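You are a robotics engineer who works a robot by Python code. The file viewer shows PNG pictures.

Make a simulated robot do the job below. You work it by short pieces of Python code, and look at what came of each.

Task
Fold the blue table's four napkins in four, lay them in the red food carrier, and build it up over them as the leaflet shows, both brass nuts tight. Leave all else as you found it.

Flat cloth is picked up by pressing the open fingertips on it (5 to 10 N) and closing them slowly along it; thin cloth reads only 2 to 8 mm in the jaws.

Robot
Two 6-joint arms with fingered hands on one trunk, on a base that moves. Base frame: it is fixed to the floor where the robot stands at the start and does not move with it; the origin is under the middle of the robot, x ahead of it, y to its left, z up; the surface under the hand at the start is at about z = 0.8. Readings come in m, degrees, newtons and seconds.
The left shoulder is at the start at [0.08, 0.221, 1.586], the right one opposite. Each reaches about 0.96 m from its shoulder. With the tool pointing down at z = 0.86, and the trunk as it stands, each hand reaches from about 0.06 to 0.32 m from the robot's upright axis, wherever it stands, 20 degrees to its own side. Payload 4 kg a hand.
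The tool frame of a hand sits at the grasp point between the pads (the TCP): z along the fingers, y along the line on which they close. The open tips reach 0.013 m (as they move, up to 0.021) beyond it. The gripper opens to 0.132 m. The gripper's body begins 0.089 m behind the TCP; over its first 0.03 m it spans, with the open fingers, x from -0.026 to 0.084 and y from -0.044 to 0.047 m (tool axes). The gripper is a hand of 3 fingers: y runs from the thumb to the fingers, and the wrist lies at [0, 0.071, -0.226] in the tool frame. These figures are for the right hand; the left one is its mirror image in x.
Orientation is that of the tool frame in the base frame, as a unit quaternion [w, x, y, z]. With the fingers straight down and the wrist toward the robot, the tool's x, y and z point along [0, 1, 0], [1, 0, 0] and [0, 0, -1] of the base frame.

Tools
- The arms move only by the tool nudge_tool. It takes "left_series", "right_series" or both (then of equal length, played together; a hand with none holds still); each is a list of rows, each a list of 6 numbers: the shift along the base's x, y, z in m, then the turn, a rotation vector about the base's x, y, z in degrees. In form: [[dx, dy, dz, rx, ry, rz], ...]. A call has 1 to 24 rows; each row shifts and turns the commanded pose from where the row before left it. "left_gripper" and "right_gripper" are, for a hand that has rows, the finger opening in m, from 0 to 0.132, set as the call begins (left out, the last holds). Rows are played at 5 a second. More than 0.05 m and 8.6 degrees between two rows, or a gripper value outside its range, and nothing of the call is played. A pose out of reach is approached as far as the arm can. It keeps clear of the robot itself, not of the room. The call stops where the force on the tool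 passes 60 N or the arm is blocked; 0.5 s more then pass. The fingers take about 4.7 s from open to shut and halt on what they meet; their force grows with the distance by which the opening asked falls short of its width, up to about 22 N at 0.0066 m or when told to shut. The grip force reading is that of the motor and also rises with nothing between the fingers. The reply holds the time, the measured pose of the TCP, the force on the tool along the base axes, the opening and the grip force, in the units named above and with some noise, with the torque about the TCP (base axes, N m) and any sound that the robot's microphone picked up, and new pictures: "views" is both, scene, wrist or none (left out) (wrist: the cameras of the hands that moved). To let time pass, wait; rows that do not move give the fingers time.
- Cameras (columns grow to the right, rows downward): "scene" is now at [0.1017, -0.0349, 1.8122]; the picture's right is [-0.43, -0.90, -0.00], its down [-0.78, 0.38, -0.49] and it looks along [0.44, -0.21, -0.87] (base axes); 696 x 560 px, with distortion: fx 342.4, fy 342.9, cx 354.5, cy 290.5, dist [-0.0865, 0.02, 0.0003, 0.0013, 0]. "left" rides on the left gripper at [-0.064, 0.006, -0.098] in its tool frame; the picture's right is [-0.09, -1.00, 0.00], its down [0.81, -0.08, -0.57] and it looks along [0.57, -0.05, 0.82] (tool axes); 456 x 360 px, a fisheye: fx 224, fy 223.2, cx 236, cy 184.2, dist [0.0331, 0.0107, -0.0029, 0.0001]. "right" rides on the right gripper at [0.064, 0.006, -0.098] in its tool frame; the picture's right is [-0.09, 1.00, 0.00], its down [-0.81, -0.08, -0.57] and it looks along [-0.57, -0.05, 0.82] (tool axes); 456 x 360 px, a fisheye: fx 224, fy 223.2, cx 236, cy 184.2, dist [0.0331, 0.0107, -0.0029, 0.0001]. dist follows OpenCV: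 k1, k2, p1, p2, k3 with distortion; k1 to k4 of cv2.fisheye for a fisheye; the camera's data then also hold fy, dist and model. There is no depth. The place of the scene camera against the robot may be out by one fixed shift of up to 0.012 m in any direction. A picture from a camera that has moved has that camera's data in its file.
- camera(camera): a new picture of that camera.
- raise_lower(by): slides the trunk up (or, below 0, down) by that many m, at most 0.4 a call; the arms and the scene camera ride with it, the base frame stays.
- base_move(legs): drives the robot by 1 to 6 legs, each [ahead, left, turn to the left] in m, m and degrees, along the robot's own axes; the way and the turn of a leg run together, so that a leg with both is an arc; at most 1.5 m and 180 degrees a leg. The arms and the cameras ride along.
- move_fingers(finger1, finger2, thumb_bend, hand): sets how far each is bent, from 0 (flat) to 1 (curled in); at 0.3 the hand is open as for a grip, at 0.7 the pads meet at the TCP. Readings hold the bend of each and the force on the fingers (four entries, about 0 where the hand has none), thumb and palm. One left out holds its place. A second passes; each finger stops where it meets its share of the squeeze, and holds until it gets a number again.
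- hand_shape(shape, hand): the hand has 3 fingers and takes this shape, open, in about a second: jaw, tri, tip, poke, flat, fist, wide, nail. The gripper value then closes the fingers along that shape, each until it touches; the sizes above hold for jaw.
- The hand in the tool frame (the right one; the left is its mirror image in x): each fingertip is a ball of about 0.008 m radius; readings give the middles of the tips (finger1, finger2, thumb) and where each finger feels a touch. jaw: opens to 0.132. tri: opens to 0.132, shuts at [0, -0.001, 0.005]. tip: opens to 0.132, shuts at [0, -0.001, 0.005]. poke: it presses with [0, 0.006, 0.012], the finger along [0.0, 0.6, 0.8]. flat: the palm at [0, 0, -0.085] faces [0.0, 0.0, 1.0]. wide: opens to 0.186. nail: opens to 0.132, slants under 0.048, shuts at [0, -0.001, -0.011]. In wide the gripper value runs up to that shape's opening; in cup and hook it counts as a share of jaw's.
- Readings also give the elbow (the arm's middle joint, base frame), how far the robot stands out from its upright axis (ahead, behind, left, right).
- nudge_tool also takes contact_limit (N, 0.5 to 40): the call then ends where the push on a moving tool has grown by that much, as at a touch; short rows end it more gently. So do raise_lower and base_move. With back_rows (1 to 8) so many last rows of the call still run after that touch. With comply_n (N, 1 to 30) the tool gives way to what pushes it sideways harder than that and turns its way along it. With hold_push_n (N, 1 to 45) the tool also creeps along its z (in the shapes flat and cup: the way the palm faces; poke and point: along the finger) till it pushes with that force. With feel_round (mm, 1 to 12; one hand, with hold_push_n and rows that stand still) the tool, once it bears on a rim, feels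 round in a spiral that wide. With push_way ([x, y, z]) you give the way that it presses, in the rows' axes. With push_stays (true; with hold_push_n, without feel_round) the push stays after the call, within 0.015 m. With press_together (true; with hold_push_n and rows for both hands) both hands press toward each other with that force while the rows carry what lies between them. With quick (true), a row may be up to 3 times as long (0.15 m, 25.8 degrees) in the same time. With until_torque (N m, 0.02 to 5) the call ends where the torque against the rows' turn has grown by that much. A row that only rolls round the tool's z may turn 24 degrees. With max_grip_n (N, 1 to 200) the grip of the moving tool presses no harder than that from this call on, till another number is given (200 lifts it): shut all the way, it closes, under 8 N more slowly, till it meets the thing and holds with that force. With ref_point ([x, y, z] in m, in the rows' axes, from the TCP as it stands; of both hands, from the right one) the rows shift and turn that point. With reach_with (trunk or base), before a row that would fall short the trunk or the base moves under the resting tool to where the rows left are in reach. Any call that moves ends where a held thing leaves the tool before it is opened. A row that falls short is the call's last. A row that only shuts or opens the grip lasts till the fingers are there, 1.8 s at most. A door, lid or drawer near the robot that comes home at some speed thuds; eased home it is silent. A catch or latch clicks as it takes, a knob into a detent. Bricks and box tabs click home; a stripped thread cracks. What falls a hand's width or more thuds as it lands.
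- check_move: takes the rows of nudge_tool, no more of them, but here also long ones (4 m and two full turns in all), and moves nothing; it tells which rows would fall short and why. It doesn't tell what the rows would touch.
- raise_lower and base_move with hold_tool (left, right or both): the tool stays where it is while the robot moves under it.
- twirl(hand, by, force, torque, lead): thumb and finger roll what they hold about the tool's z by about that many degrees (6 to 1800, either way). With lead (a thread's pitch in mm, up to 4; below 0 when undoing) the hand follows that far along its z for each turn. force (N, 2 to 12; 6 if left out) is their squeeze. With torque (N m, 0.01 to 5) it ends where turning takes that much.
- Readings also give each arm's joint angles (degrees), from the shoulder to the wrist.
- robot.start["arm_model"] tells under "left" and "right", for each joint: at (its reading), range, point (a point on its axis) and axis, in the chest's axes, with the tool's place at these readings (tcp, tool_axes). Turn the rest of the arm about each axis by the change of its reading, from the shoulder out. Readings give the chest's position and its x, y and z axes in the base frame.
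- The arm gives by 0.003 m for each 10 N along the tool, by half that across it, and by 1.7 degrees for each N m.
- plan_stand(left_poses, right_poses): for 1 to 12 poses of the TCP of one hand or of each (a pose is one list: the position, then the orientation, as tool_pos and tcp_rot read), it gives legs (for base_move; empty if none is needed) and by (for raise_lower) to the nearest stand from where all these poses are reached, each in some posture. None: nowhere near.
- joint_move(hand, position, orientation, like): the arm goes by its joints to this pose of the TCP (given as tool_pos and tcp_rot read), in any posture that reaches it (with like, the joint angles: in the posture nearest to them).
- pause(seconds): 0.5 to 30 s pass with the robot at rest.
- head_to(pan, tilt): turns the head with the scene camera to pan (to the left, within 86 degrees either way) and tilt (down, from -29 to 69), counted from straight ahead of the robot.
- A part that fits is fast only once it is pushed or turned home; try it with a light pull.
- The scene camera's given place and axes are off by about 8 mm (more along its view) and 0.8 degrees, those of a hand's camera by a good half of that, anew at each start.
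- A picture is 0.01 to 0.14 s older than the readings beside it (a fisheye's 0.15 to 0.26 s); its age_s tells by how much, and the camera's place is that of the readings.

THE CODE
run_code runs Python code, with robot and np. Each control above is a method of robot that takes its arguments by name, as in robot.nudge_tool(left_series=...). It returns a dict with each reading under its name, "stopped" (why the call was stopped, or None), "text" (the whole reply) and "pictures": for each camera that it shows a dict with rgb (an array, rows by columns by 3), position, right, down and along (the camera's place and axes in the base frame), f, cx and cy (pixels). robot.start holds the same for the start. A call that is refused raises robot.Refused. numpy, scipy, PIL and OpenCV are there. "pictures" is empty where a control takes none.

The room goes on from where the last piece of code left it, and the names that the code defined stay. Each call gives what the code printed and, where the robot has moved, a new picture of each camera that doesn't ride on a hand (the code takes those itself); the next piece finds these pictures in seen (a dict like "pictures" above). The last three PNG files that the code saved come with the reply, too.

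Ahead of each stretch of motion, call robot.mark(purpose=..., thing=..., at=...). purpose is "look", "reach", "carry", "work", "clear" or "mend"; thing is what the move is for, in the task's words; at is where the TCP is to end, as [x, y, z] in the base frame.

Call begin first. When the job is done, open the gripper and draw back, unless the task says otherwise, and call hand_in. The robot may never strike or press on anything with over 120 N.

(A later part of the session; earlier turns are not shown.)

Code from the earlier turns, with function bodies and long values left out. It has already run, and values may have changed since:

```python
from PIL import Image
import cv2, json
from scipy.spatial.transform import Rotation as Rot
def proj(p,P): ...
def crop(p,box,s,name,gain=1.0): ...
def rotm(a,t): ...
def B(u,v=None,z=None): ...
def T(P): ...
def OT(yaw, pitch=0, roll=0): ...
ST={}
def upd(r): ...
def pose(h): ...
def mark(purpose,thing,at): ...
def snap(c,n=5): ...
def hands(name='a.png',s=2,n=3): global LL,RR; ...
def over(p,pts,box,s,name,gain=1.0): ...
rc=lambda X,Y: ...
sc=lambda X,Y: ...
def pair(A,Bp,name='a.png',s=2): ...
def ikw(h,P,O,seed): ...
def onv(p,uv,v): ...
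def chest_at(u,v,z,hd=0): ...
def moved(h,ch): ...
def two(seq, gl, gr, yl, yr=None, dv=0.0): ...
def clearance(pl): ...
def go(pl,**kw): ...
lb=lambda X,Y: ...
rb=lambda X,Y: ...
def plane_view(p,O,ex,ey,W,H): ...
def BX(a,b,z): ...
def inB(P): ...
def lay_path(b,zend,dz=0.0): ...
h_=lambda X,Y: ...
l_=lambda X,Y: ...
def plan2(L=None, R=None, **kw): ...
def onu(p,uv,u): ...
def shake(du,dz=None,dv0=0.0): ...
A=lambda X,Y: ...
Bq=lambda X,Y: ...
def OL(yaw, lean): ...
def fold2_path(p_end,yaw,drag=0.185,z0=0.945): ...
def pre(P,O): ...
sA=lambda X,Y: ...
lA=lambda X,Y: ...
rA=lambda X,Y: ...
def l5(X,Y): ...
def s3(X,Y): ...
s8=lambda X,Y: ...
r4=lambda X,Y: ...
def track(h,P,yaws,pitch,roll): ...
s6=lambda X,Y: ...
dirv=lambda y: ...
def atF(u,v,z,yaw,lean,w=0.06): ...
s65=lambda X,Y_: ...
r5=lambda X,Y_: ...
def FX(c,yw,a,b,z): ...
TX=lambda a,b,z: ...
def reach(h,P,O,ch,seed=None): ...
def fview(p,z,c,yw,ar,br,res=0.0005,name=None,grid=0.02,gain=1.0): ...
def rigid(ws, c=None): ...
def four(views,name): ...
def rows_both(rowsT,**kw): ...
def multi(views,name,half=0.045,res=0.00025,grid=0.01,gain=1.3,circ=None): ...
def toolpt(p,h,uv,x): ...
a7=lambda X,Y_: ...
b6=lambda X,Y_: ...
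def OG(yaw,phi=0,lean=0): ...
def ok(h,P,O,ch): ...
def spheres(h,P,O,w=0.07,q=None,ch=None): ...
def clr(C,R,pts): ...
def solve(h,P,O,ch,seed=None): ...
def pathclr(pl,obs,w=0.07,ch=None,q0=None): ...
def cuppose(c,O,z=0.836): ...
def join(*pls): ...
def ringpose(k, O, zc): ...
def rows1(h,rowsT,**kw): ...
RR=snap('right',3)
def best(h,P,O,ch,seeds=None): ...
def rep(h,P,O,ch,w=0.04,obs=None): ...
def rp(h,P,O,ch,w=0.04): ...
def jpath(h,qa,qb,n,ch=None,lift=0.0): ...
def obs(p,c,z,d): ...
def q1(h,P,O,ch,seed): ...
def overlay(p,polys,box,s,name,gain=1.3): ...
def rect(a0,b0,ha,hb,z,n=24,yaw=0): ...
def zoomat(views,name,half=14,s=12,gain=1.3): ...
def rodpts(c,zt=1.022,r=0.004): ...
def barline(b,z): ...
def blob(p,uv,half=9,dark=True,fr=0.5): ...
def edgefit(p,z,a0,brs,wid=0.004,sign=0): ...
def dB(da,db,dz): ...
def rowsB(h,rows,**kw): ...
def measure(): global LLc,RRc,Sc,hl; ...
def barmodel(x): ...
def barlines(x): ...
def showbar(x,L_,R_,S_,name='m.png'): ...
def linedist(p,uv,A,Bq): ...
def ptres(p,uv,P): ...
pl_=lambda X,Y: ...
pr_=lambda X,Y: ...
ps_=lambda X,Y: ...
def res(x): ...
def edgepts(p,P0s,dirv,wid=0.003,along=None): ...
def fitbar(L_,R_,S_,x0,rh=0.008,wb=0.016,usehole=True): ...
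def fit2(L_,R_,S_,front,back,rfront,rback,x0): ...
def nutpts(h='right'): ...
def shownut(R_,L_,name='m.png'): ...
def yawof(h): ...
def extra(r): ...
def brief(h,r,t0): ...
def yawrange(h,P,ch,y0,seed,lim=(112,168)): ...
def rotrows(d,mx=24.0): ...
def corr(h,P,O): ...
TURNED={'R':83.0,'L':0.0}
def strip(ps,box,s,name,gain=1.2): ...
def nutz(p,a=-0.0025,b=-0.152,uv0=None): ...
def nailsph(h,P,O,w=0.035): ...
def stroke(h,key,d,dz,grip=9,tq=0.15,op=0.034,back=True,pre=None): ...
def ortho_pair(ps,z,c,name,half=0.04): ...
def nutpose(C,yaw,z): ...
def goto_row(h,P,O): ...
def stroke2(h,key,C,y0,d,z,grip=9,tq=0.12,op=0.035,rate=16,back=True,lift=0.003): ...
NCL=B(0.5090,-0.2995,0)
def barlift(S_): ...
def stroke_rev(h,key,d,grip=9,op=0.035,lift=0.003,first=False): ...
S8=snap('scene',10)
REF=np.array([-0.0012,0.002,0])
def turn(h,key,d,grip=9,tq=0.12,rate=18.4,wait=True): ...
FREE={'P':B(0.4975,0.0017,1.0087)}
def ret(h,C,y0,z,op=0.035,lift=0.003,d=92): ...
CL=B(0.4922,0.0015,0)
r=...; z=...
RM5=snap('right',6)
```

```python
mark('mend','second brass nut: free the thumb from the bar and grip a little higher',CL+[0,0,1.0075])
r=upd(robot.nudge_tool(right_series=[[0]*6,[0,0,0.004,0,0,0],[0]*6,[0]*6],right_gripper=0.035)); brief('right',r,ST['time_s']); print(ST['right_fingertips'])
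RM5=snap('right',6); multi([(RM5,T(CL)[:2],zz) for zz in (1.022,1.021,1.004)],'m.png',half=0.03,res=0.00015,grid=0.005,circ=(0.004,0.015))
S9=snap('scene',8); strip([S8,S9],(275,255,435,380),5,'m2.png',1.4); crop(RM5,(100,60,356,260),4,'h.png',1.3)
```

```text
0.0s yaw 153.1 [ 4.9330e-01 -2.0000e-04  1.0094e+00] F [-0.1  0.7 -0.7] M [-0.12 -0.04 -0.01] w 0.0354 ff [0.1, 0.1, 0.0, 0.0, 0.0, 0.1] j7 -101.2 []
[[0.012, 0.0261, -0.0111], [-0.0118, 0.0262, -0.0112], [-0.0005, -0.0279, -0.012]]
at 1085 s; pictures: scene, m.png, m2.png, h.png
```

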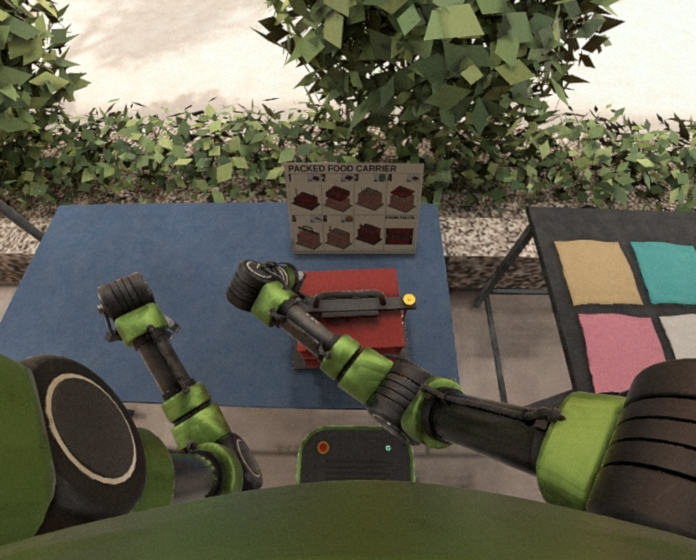

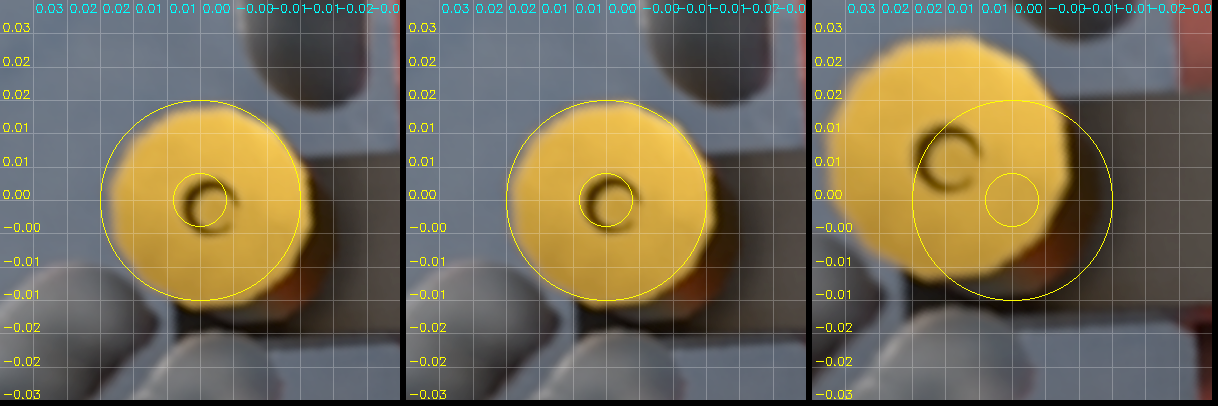

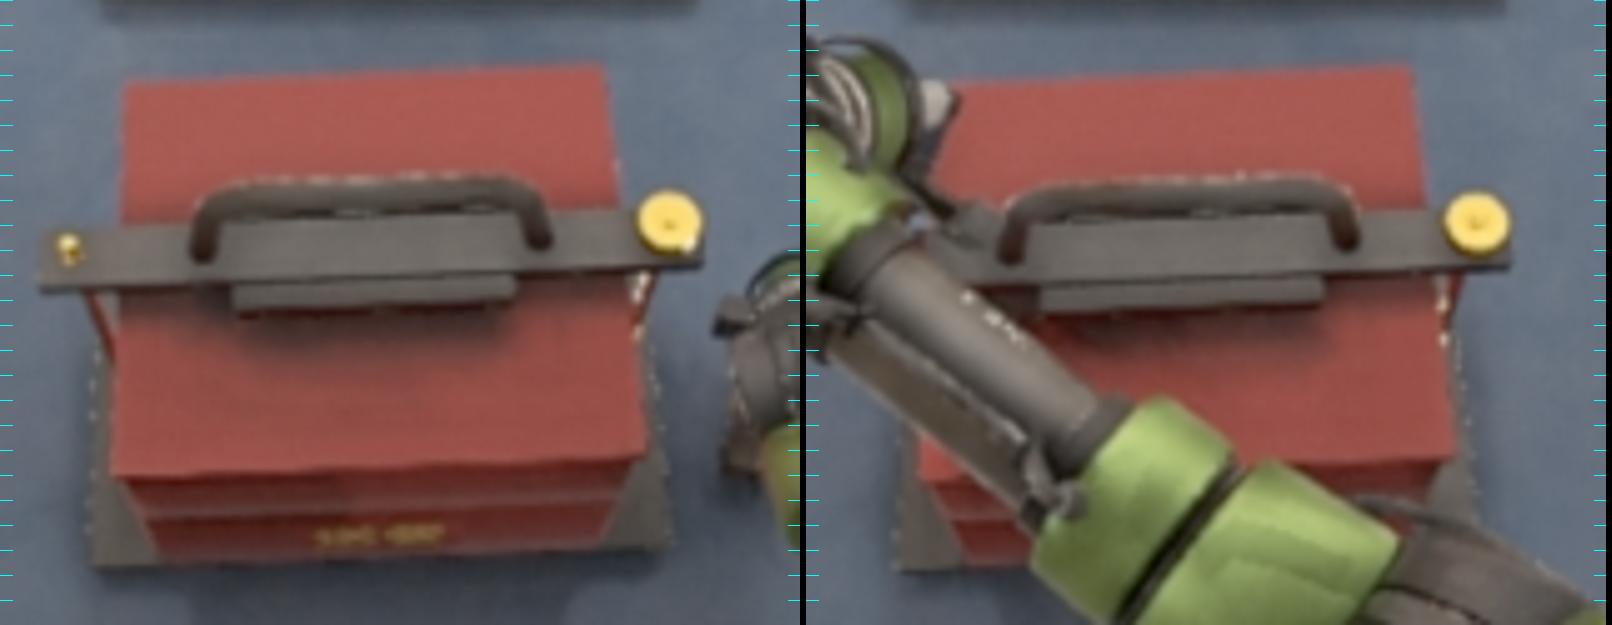

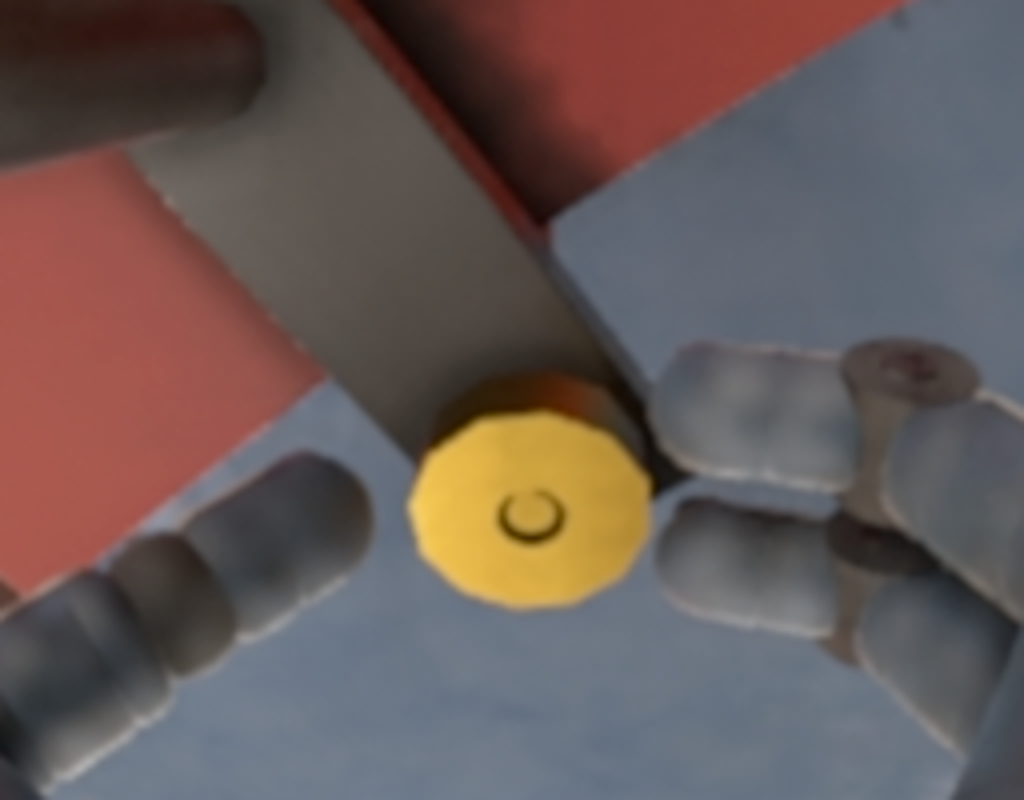

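```python
import inspect
print(REF, CL, T(CL), FREE, TURNED, NCL)
```

```text
[-0.0012  0.002   0.    ] [ 0.48122138 -0.10338799  0.        ] [0.4922 0.0015 0.    ] {'P': array([ 0.4834, -0.1045,  1.0059])} {'R': np.float64(1552.2763456349694), 'L': np.float64(793.7162809818597)} [ 0.4335136  -0.40105762  0.        ]
at 1085 s; pictures: none, as the robot has not moved
```

```python
S=snap('scene',5); hands('a.png',2,4)
uv=proj(S,B(0.5,-0.148,1.0))[0]; print(uv)
x,y=int(uv[0]),int(uv[1])
crop(S,(x-110,y-80,x+110,y+80),5,'b.png',1.2)
print(barlift(S))
print({k:ST[k] for k in ST if k.startswith('right')})
```

```text
[348.77409321 305.33968493]
(np.float64(-0.0194), np.float64(0.0197))
{'right_tool_pos': [0.4819, -0.1053, 1.0094], 'right_tcp_rot': [0.004, -0.429, 0.903, 0.003], 'right_ft_force': [0.0, 0.7, -0.7], 'right_moment': [-0.13, -0.01, -0.01], 'right_width': 0.0354, 'right_grip_force': 0.1, 'right_shape': 'nail', 'right_bend': [0.64, 0.64, 0.48], 'right_finger forces': [0.1, 0.1, 0.0, 0.0, 0.0, 0.1], 'right_fingertips': [[0.012, 0.0261, -0.0111], [-0.0118, 0.0262, -0.0112], [-0.0005, -0.0279, -0.012]], 'right_joint angles': [-53.6, 22.2, 0.0, 74.8, -39.2, -89.1, -101.2], 'right_elbow': [0.167, -0.292, 1.231], "right joints allow a turn about the tool's z of": [50.0, -60.0], 'right_mean force': [-0.32, 0.9, -0.44], 'right_touch': [[0.0097, 0.0142, -0.0115], [-0.0082, 0.0119, -0.0109], [0.0011, -0.0119, -0.0125]]}
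at 1085 s; pictures: a.png, b.png
```

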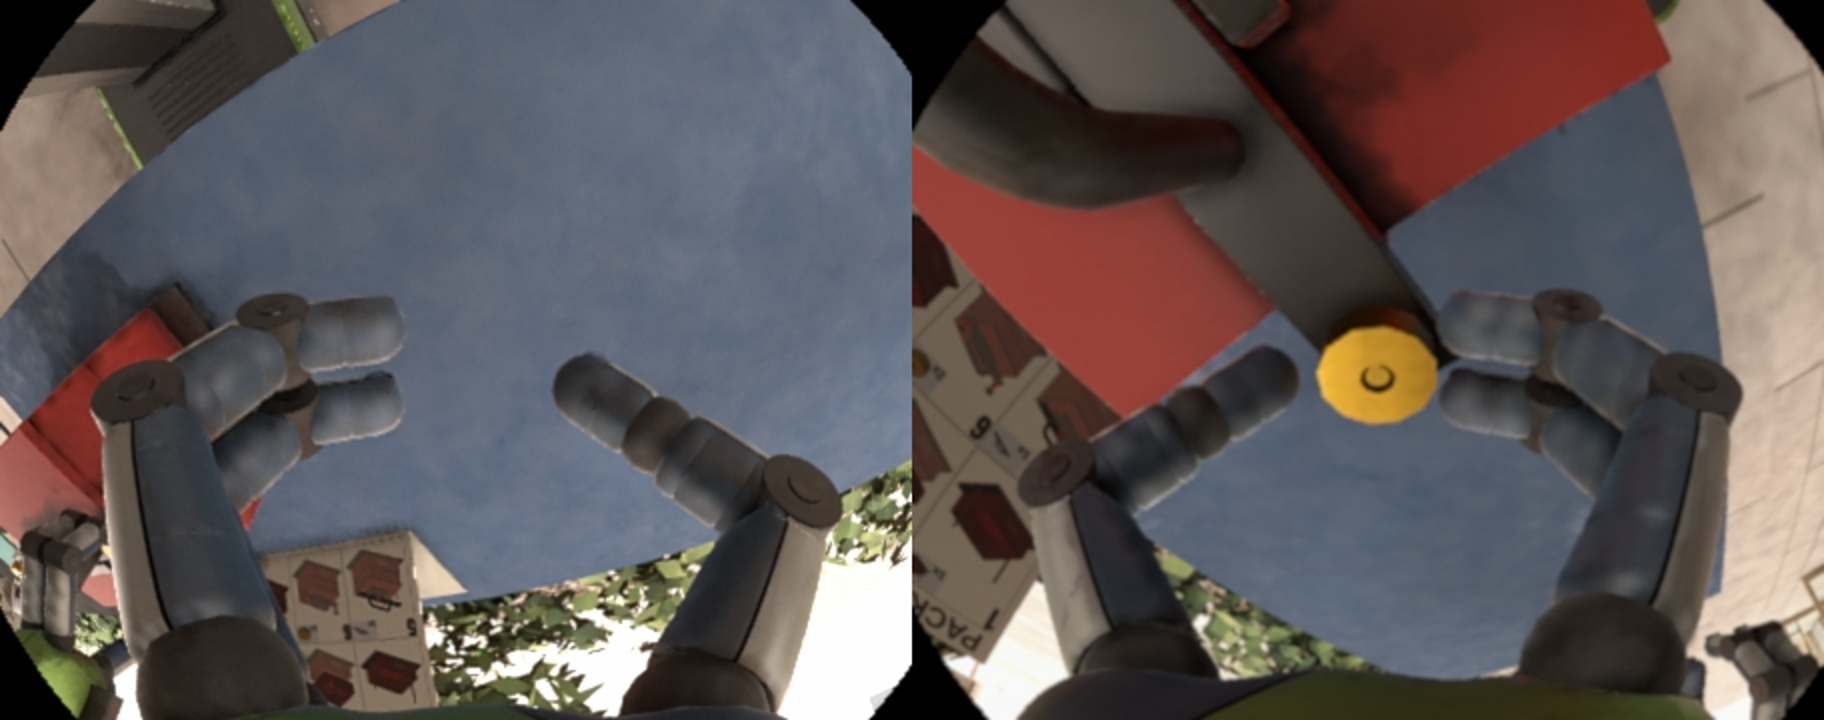

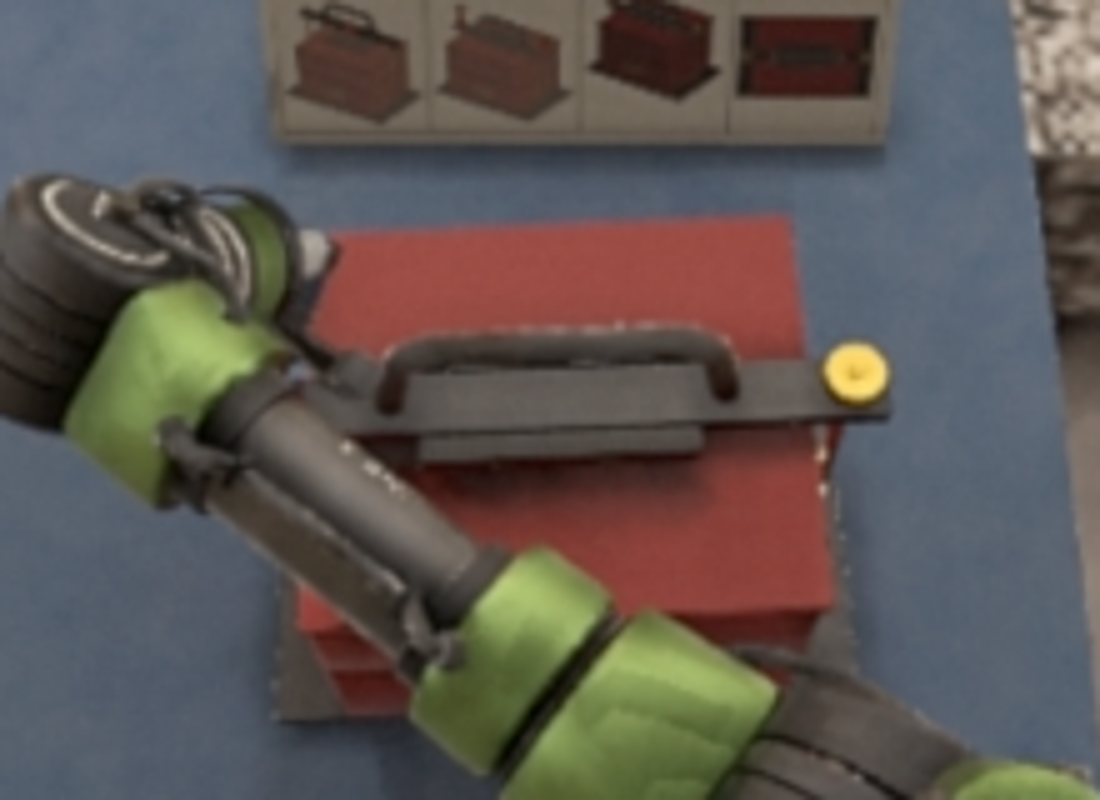

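```python
import scipy.optimize as so
def yellowfit(p,r=0.015,guess=None,show_=None):
    a=p['rgb'].astype(np.float32)
    m=((a[...,0]>170)&(a[...,1]>120)&(a[...,2]<0.55*a[...,1])).astype(np.uint8)
    n,lab,st,ce=cv2.connectedComponentsWithStats(m)
    uv=proj(p,guess)[0]; i=1+np.argmin(np.linalg.norm(ce[1:]-uv,axis=1)+1000*(st[1:,4]<100))
    mm=(lab==i).astype(np.uint8); big=cv2.resize(mm.astype(np.float32),None,fx=4,fy=4,interpolation=cv2.INTER_LINEAR)
    cs,_=cv2.findContours((big>0.5).astype(np.uint8),cv2.RETR_EXTERNAL,cv2.CHAIN_APPROX_NONE); c=(max(cs,key=len)[:,0,:]+0.5)/4-0.5
    th=np.linspace(0,2*np.pi,240)
    from scipy.spatial import cKDTree
    def res(x,z=None):
        P=np.c_[x[0]+r*np.cos(th),x[1]+r*np.sin(th),np.full_like(th,x[2] if z is None else z)]
        return cKDTree(proj(p,P)).query(c[::3])[0]
    f=so.least_squares(res,guess,diff_step=1e-4,x_scale=0.001,loss='soft_l1')
    g=so.least_squares(lambda x:res(x,guess[2]),guess[:2],diff_step=1e-4,x_scale=0.001,loss='soft_l1')
    return f.x,np.r_[g.x,guess[2]],np.mean(f.fun),np.mean(g.fun)
for z in (1.020,1.0215):
    a,b,e1,e2=yellowfit(RR,0.015,CL+[0,0,z]); print(T(a).round(4),T(b).round(4),e1,e2)
zoomat([(RR,[CL+[0,0,1.0215]])],'a.png',45,10)
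P,O=pose('right'); print('ref now',T(P+O@REF))
```

```text
[0.4953 0.0042 1.0143] [0.493  0.0011 1.02  ] 1.1695723093237012 1.7646531983711036
[0.4953 0.0043 1.0142] [4.9260e-01 2.0000e-04 1.0215e+00] 1.171341129095279 2.1326673351341126
ref now [0.49202887 0.00175089 1.00941574]
at 1085 s; pictures: a.png
```

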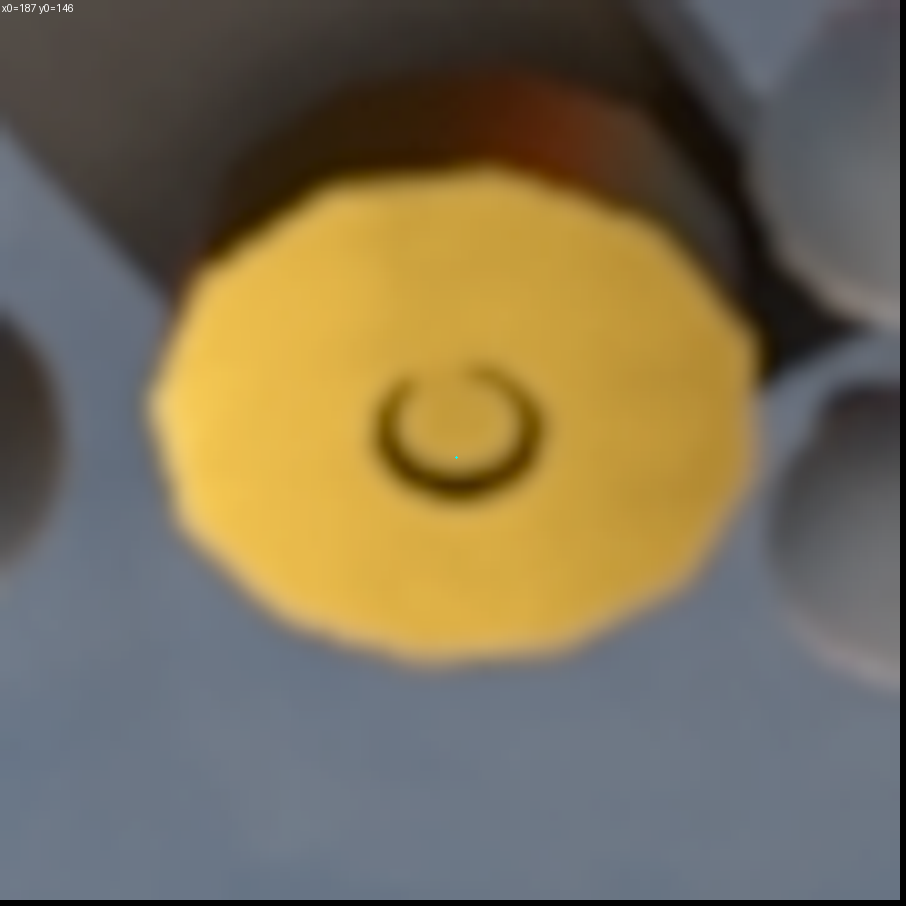

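```python
CL=B(0.4920,0.0006,0)
mark('work','left brass nut',CL+[0,0,1.0075])
h='right'; t0=ST['time_s']; P,O=pose(h); ref=O@REF
sh=CL+[0,0,1.0075]-(P+ref); d=210-yawof(h)
rows=[[float(sh[0]),float(sh[1]),0,0,0,0]]+rotrows(d)+[[0,0,0,0,0,0],[0,0,float(sh[2]),0,0,0]]
r=upd(robot.nudge_tool(right_series=rows,ref_point=[round(float(x),5) for x in ref])); brief(h,r,t0)
FREE['P']=pose(h)[0]
print(T(FREE['P']+pose(h)[1]@REF))
if np.linalg.norm(ST['right_ft_force'])<4 and not r['stopped']:
    r=turn('right','L',92); print(ST['right_touch'],TURNED)
RR=snap('right',3); crop(RR,(150,100,320,250),6,'a.png',1.2)
```

```text
1.6s yaw -150.1 [4.9460e-01 6.0000e-04 1.0079e+00] F [-0.7  0.2 -0.6] M [-0.02 -0.12  0.01] w 0.0354 ff [0.2, 0.1, 0.0, 0.0, 0.0, 0.1] j7 -159.0 []
[4.92297544e-01 6.29129693e-04 1.00791968e+00]
2.7s yaw 117.8 [ 0.4908 -0.0021  1.007 ] F [-2.4  1.1 -1. ] M [-0.21  0.12 -0.01] w 0.0213 ff [5.2, 3.8, 0.1, 0.1, 6.3, 0.1] j7 -71.0 []
[[0.0064, 0.0129, -0.0113], [-0.0078, 0.0174, -0.0109], [0.0002, -0.0111, -0.0121]] {'R': np.float64(1552.2763456349694), 'L': np.float64(885.7687602992901)}
at 1089 s; pictures: scene, a.png
```

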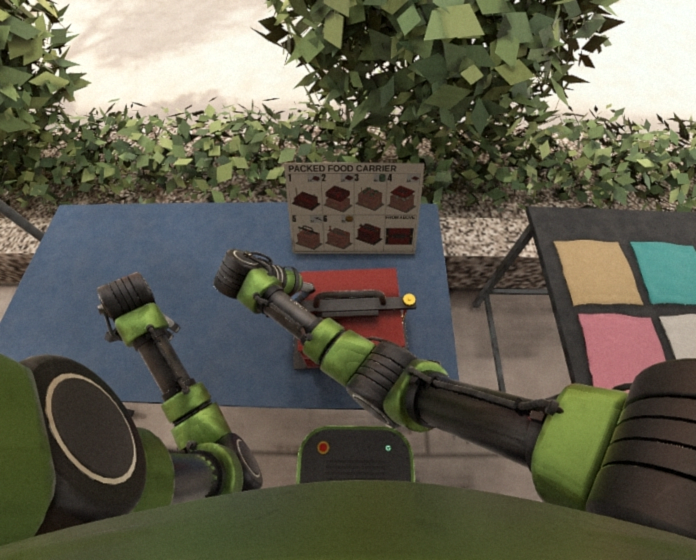

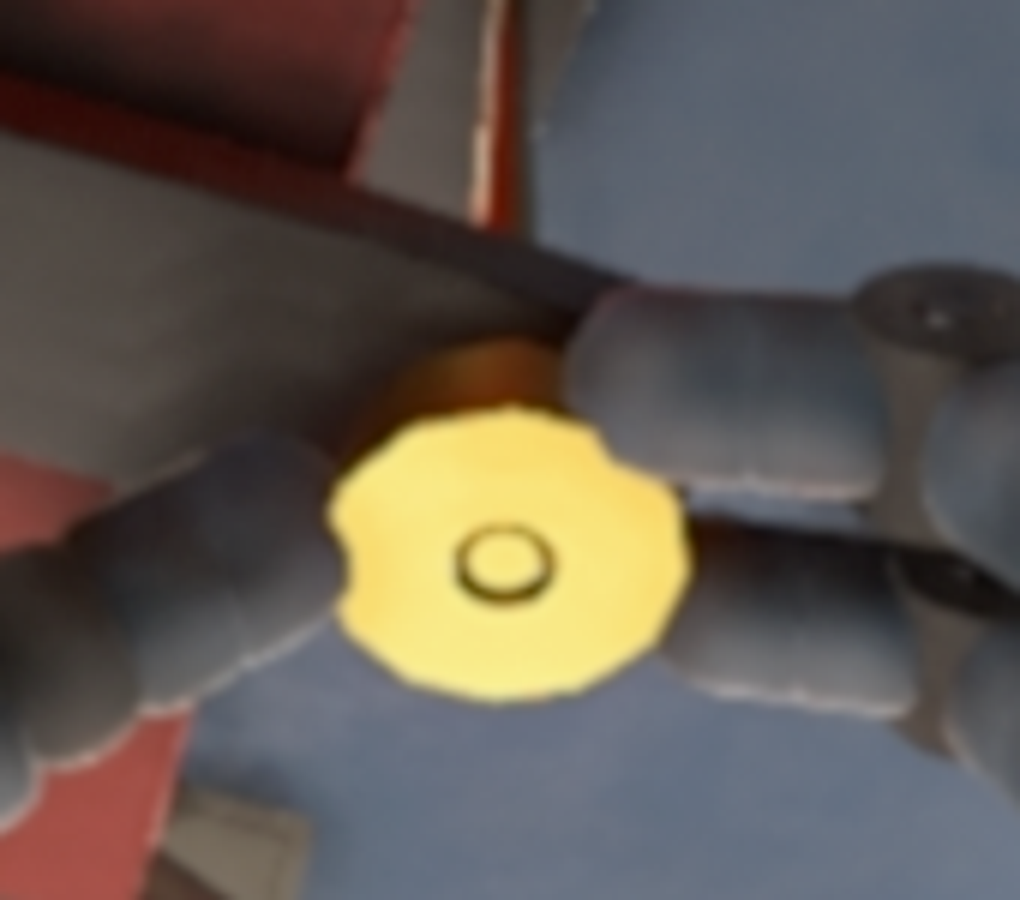

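```python
PS=[]
for i in range(3):
    r=ret('right',CL,210,1.0075,lift=0.002)
    if r['stopped']: print('STOP',r['stopped']); break
    r=turn('right','L',92,tq=0.10); print('   ',ST['right_touch'],TURNED)
    PS.append(snap('right',3))
    if r['stopped']: print('STOP',r['stopped']); break
strip(PS,(190,150,280,230),6,'a.png')
```

```text
2.8s yaw -150.0 [4.9460e-01 6.0000e-04 1.0077e+00] F [-0.3  0.  -0.9] M [-0.01 -0.06  0.01] w 0.0354 ff [0.0, 0.0, 0.0, 0.0, 0.0, 0.1] j7 -159.1 []
2.7s yaw 118.0 [ 0.4905 -0.0023  1.0065] F [-2.6  2.  -1.5] M [-0.19 -0.01  0.03] w 0.0213 ff [4.6, 4.5, 0.0, 0.0, 6.4, 0.1] j7 -71.2 []
    [[0.0076, 0.0134, -0.011], [-0.0092, 0.0171, -0.0111], [0.0, -0.0113, -0.0131]] {'R': np.float64(1552.2763456349694), 'L': np.float64(977.6869320580374)}
2.8s yaw -149.9 [4.9450e-01 6.0000e-04 1.0073e+00] F [-0.5  1.1  0. ] M [-0.19 -0.08 -0.03] w 0.0354 ff [0.0, 0.0, 0.1, 0.1, 0.0, 0.0] j7 -159.4 []
2.7s yaw 117.9 [ 0.4904 -0.0023  1.0063] F [-2.8  1.9 -0.6] M [-0.03 -0.01  0.05] w 0.0208 ff [4.5, 4.8, 0.1, 0.0, 6.1, 0.0] j7 -71.0 []
    [[0.0073, 0.0115, -0.0109], [-0.0092, 0.0168, -0.0112], [-0.0005, -0.0103, -0.0129]] {'R': np.float64(1552.2763456349694), 'L': np.float64(1069.8791525314823)}
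2.8s yaw -149.9 [4.9440e-01 4.0000e-04 1.0075e+00] F [ 0.3 -0.  -0.3] M [-0.    0.05  0.02] w 0.0351 ff [0.0, 0.0, 0.0, 0.0, 0.0, 0.0] j7 -159.2 []
2.7s yaw 117.9 [ 0.4903 -0.0021  1.0066] F [-3.3  2.8 -0.7] M [-0.09 -0.07  0.04] w 0.0205 ff [4.6, 5.1, 0.1, 0.1, 5.8, 0.0] j7 -71.0 []
    [[0.0084, 0.0121, -0.0113], [-0.0093, 0.0155, -0.0109], [0.0004, -0.0118, -0.012]] {'R': np.float64(1552.2763456349694), 'L': np.float64(1162.0714144464748)}
at 1105 s; pictures: scene, a.png
```

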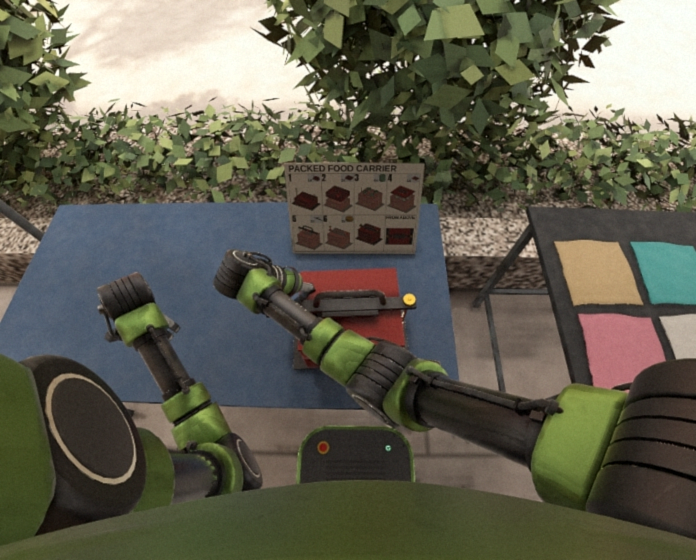

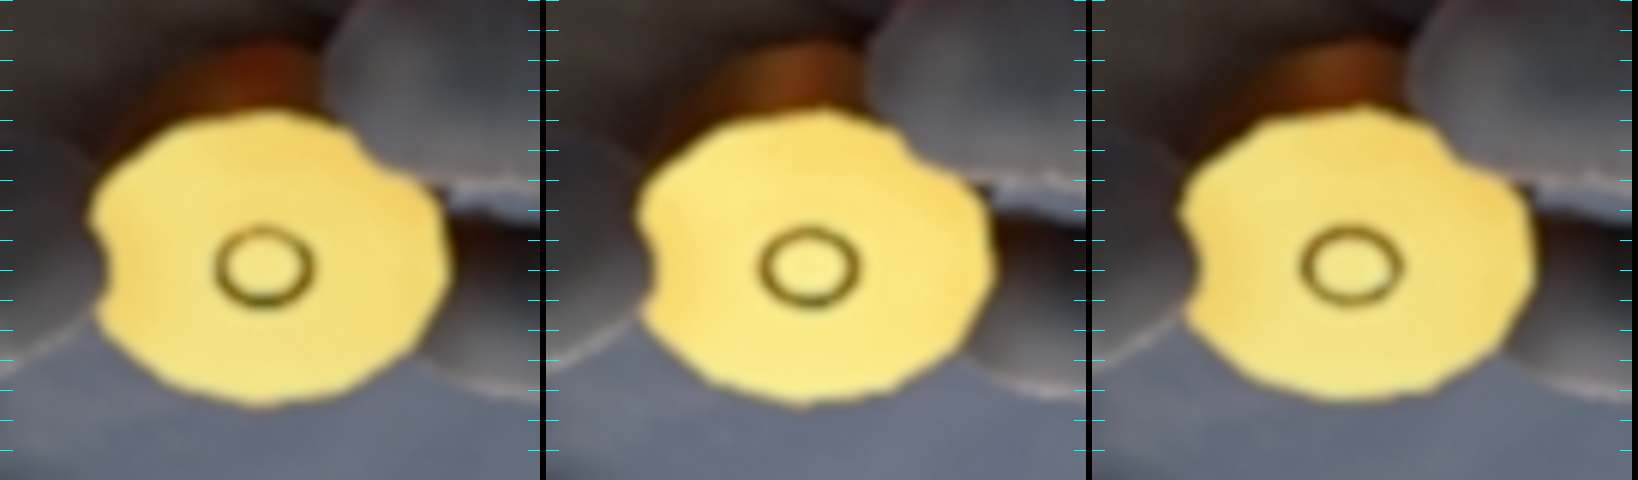

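```python
PS=[]
for i in range(3):
    r=ret('right',CL,210,1.0074,lift=0.002)
    if r['stopped']: print('STOP',r['stopped']); break
    r=turn('right','L',92,tq=0.10); print('   ',ST['right_touch'],TURNED)
    PS.append(snap('right',3))
    if r['stopped']: print('STOP',r['stopped']); break
    if ST['right_width']<0.0185: print('narrow'); break
strip(PS,(190,150,280,230),6,'a.png')
```

```text
2.8s yaw -149.7 [4.9450e-01 3.0000e-04 1.0077e+00] F [-0.7  0.6 -0.7] M [-0.08 -0.13 -0.01] w 0.0351 ff [0.0, 0.1, 0.0, 0.0, 0.0, 0.1] j7 -159.3 []
2.7s yaw 117.9 [ 0.4902 -0.0023  1.0067] F [-2.4  1.8 -0.2] M [ 0.01 -0.02  0.04] w 0.0203 ff [4.8, 5.4, 0.1, 0.1, 6.5, 0.1] j7 -71.1 []
    [[0.0076, 0.0128, -0.0116], [-0.0094, 0.0164, -0.0103], [0.0, -0.011, -0.0124]] {'R': np.float64(1552.2763456349694), 'L': np.float64(1254.4232533964541)}
2.8s yaw -149.7 [4.9390e-01 4.0000e-04 1.0071e+00] F [-0.   1.1 -0.2] M [-0.2  -0.03 -0.02] w 0.0348 ff [0.0, 0.0, 0.1, 0.0, 0.1, 0.1] j7 -159.3 []
2.7s yaw 117.7 [ 0.4902 -0.0018  1.0061] F [-2.4  3.2 -0.3] M [-0.09 -0.03  0.04] w 0.0205 ff [4.1, 5.6, 0.0, 0.1, 5.9, 0.0] j7 -70.8 []
    [[0.0077, 0.0118, -0.011], [-0.0098, 0.016, -0.0111], [-0.0011, -0.0118, -0.0127]] {'R': np.float64(1552.2763456349694), 'L': np.float64(1347.0018354530894)}
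3.1s yaw -150.1 [4.9420e-01 3.0000e-04 1.0077e+00] F [ 0.2  0.4 -0.2] M [-0.06  0.04  0.  ] w 0.0356 ff [0.1, 0.0, 0.0, 0.1, 0.1, 0.0] j7 -159.0 []
2.6s yaw 118.1 [ 0.4901 -0.0019  1.0067] F [-3.6  1.8 -1.2] M [-0.01  0.08  0.03] w 0.0213 ff [5.6, 5.3, 0.0, 0.0, 6.2, 0.0] j7 -71.2 []
    [[0.0069, 0.012, -0.005], [-0.0106, 0.0152, -0.0103], [-0.0011, -0.0108, -0.0128]] {'R': np.float64(1552.2763456349694), 'L': np.float64(1438.8119105719377)}
at 1122 s; pictures: scene, a.png
```

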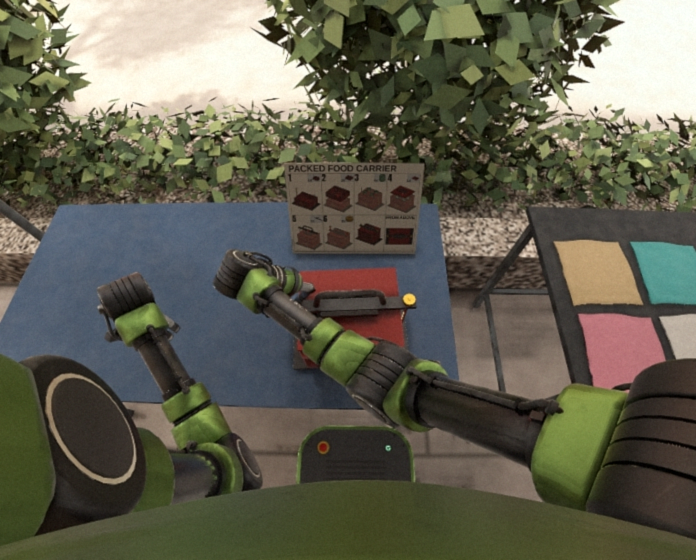

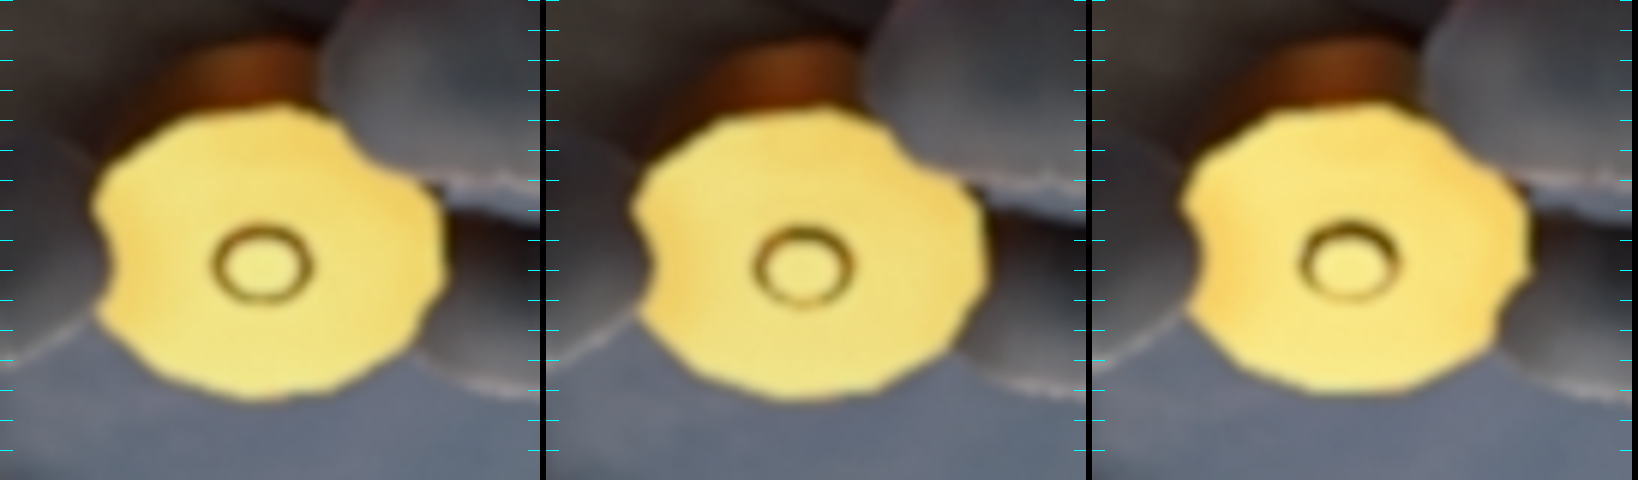

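```python
r=ret('right',CL,210,1.0074,lift=0.002)
if r['stopped']: print('STOP',r['stopped'])
else:
    A_=snap('right',3)
    r=turn('right','L',92,tq=0.10,rate=12); print('   ',ST['right_touch'],TURNED,r['stopped'])
    B_=snap('right',3)
    strip([A_,B_],(175,130,295,230),7,'a.png',1.5)
S=snap('scene',3); print(barlift(S))
```

```text
3.3s yaw -149.9 [4.9490e-01 3.0000e-04 1.0075e+00] F [ 0.1  0.7 -0.2] M [-0.14  0.02  0.  ] w 0.0351 ff [0.1, 0.1, 0.1, 0.0, 0.0, 0.0] j7 -159.2 []
3.5s yaw 119.1 [ 0.4899 -0.0022  1.0065] F [-1.4  0.9  0. ] M [-0.05  0.08  0.05] w 0.0208 ff [5.0, 4.2, 0.0, 0.0, 7.1, 0.0] j7 -72.1 ['stopped in row 9 (right hand): the torque grew by the amount asked; the commanded pose is now the measured one']
    [[0.0066, 0.0124, -0.0053], [-0.0111, 0.0161, -0.011], [-0.0019, -0.0111, -0.012]] {'R': np.float64(1552.2763456349694), 'L': np.float64(1529.8361577731732)} stopped in row 9 (right hand): the torque grew by the amount asked; the commanded pose is now the measured one
(np.float64(-0.0127), np.float64(0.0197))
at 1129 s; pictures: scene, a.png
```

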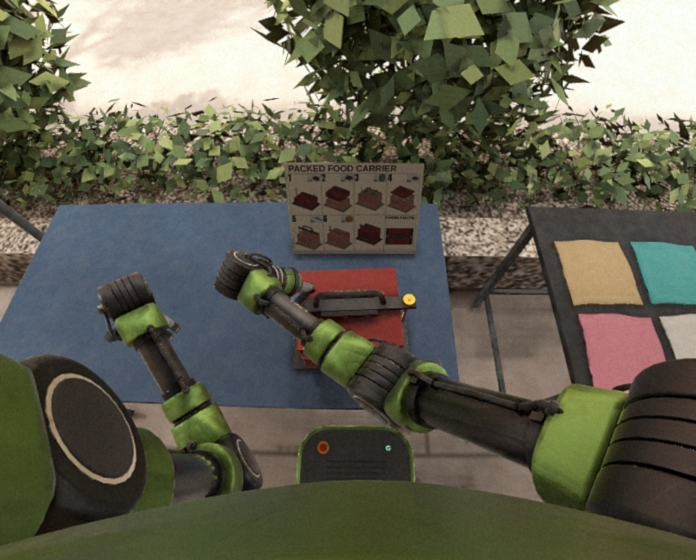

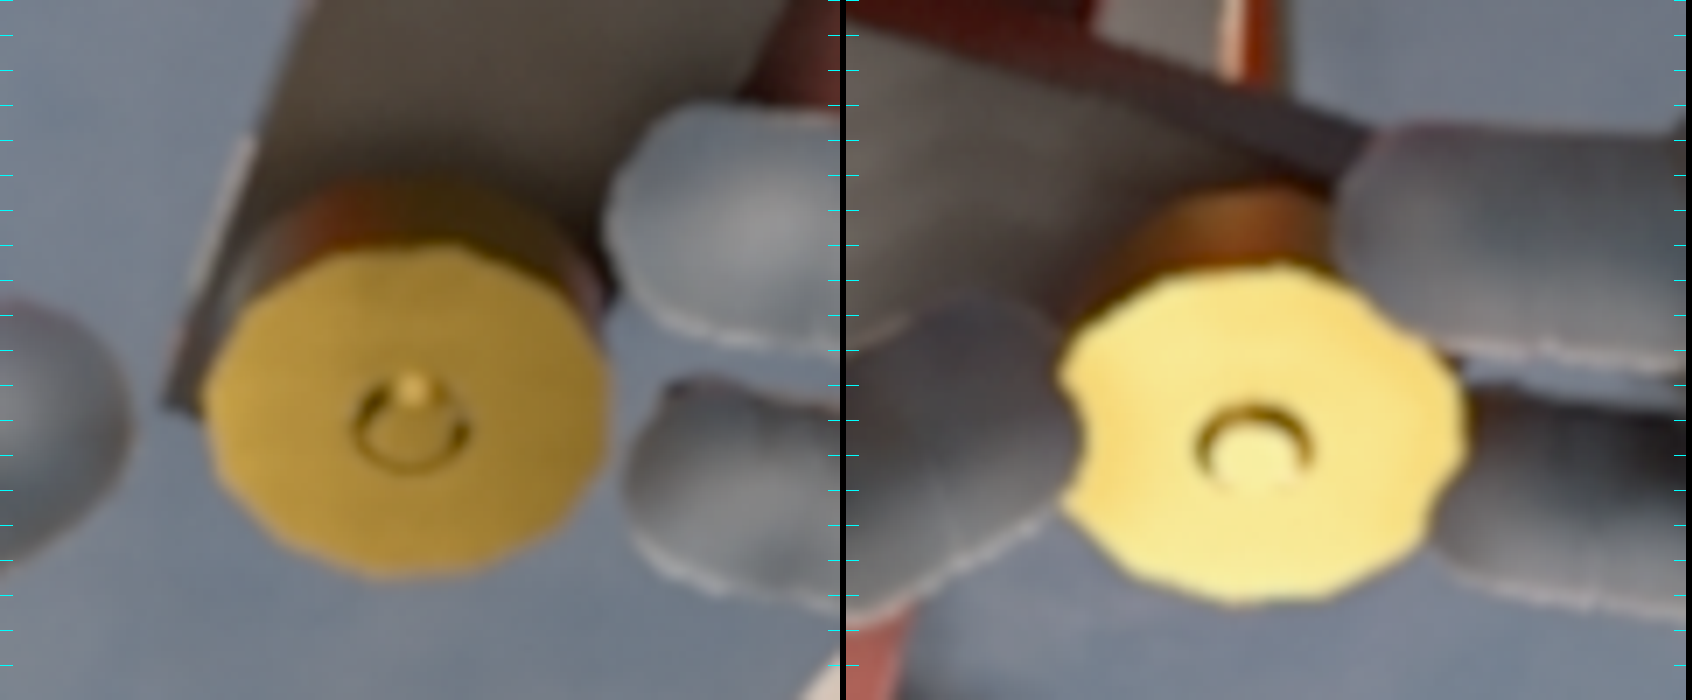

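```python
S2=snap('scene',8)
uv=proj(S2,B(0.509,-0.2995,1.01))[0]; x,y=int(uv[0]),int(uv[1])
try: old=Image.open('b.png')
except Exception as e: print(e)
crop(S2,(348-110,305-80,348+110,305+80),5,'a.png',1.2)
print(barlift(S2)); print(edgefit(S2,1.004,-0.0165,[0.16,0.145,0.125,0.11],0.007)); print(edgefit(S2,1.004,-0.0165,[-0.16,-0.145,-0.125,-0.11],0.007))
```

```text
(np.float64(-0.0127), np.float64(0.0197))
([[0.16, -0.0102], [0.145, -0.0191], [0.125, -0.0115], [0.11, -0.0099]], np.float64(3.3), np.float64(-0.0049))
([[-0.16, -0.0215], [-0.145, -0.0104], [-0.125, -0.0168], [-0.11, -0.017]], np.float64(-1.92), np.float64(-0.0119))
at 1129 s; pictures: a.png
```

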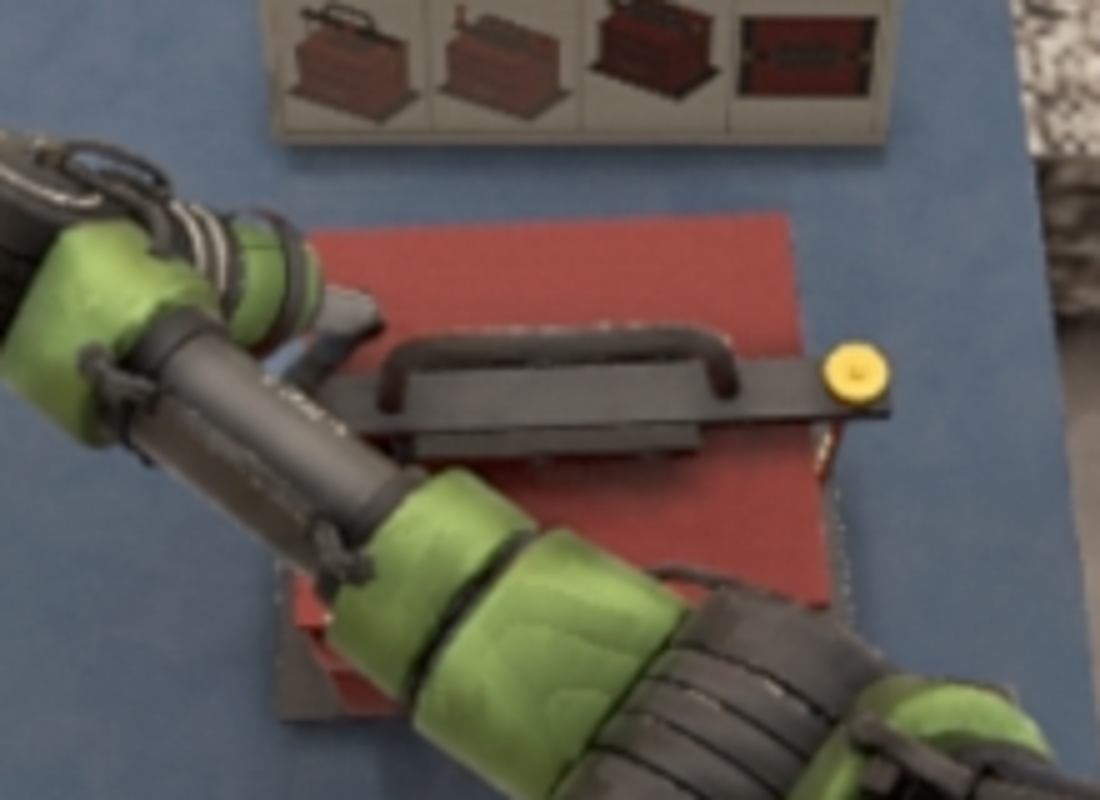

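```python
import os
print(os.listdir('.'))
a=np.array(Image.open('b.png').convert('RGB')).astype(float); b=np.array(Image.open('a.png').convert('RGB')).astype(float)
ga=a.mean(2); gb=b.mean(2)
def sh(box):
    x0,y0,x1,y1=box; s,_=cv2.phaseCorrelate(a[y0:y1,x0:x1,0]-a[y0:y1,x0:x1,2],b[y0:y1,x0:x1,0]-b[y0:y1,x0:x1,2]); 
    A=np.float32(ga[y0:y1,x0:x1]+ (a[y0:y1,x0:x1,0]-a[y0:y1,x0:x1,2])); Bb=np.float32(gb[y0:y1,x0:x1]+(b[y0:y1,x0:x1,0]-b[y0:y1,x0:x1,2]))
    W=np.eye(2,3,dtype=np.float32); _,W=cv2.findTransformECC(A,Bb,W,cv2.MOTION_TRANSLATION); return (W[:,2]/5).round(2)
for n,box in dict(leaf=(400,20,880,160),lidTR=(740,180,830,260),nut=(810,325,905,425),rib=(660,420,740,480),lidBL=(285,600,325,645),baseBL=(255,680,330,740),handle=(560,310,750,400)).items():
    try: print(n,sh(box))
    except Exception as e: print(n,'err')
Image.fromarray(np.clip(128+2*(b-a),0,255).astype(np.uint8)).save('c.png')
```

```text
['l1.png', 'r3.png', 'now.json', '.link', 'e2.png', 'r.png', 't.png', 'm2.png', 't83.png', 'l2.png', '.new', 'a.png', 'l3.png', '.mark', 'h0.png', 'c.png', 's.png', 'h.png', 'p.png', '.shown', 'l.png', 't81.png', 'e.png', 't2.png', 'printed.txt', 'r2.png', 'pics', 'm3.png', 'm.png', 'b.png']
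leaf [0.04 0.01]
lidTR [-0.42 -0.48]
nut [ 0.   -0.02]
rib [-1.08 -0.59]
lidBL [-0.9  -0.79]
baseBL [0.69 0.07]
handle [ 0.16 -0.54]
at 1129 s; pictures: c.png
```

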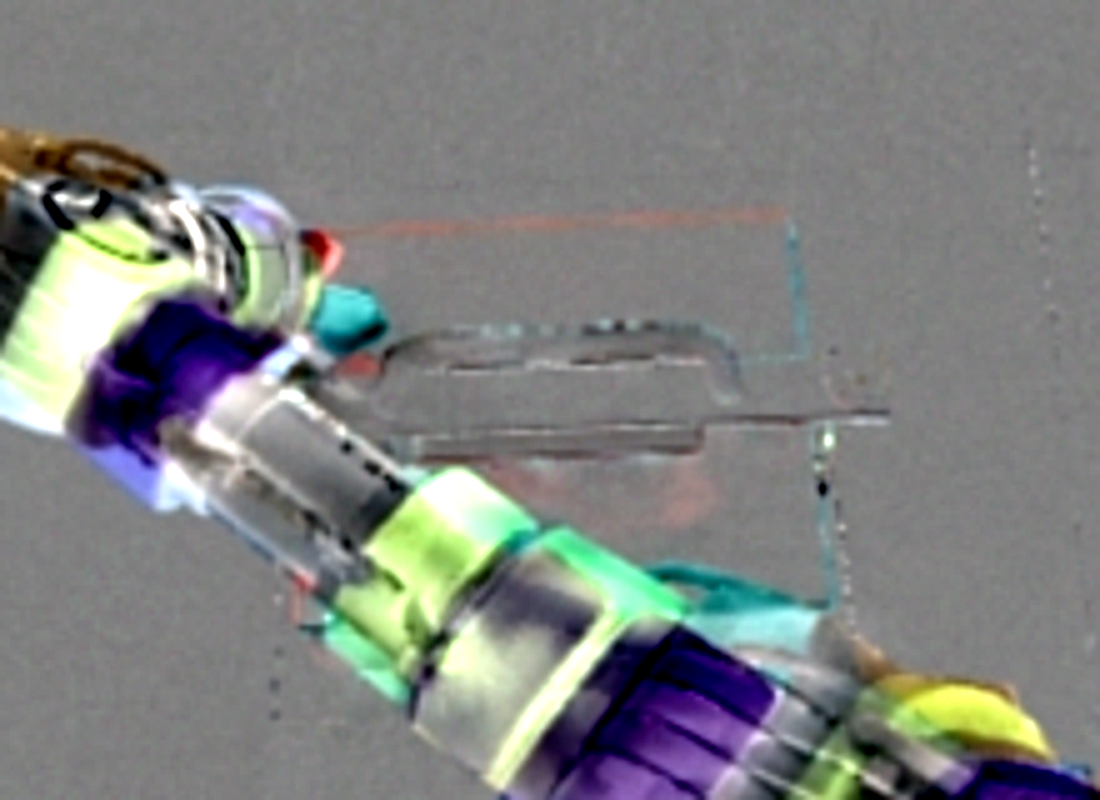

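```python
def regrip(h,C,y0,z,op=0.035,lift=0.002):
    t0=ST['time_s']; P,O=pose(h); ref=O@REF; d=(y0-yawof(h)+180)%360-180
    sh=C+[0,0,z]-(P+ref)
    up=max(lift,float(sh[2]))
    rows=[[0]*6,[float(sh[0]),float(sh[1]),up,0,0,0]]+rotrows(d)+[[0]*6,[0,0,float(sh[2])-up,0,0,0]]
    r=upd(robot.nudge_tool(**{h+'_series':rows,h+'_gripper':op},ref_point=[round(float(x),5) for x in ref])); brief(h,r,t0)
    if np.linalg.norm(ST[h+'_ft_force'])>4: r['stopped']='force on the open hand'
    return r
mark('work','left brass nut',CL+[0,0,1.0045])
r=regrip('right',CL,204,1.0047)
if not r['stopped']:
    A_=snap('right',3)
    r=turn('right','L',38,grip=22,tq=0.35,rate=4); print('   ',ST['right_touch'],TURNED,r['stopped'])
    B_=snap('right',3)
    strip([A_,B_],(175,130,295,230),7,'a.png',1.5)
```

```text
2.8s yaw -156.0 [4.9510e-01 1.0000e-04 1.0049e+00] F [0.6 0.2 0. ] M [-0.01  0.1   0.  ] w 0.0351 ff [0.1, 0.1, 0.0, 0.0, 0.1, 0.1] j7 -151.8 []
4.2s yaw 166.7 [ 0.494  -0.002   1.0038] F [ 0.3 -2.7 -0.8] M [0.01 0.09 0.25] w 0.0205 ff [15.1, 7.7, 0.0, 0.0, 18.7, 0.1] j7 -112.8 []
    [[0.0076, 0.0113, -0.0118], [-0.0081, 0.0167, -0.0122], [0.0011, -0.0117, -0.0135]] {'R': np.float64(1552.2763456349694), 'L': np.float64(1567.107026022913)} None
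at 1136 s; pictures: scene, a.png
```

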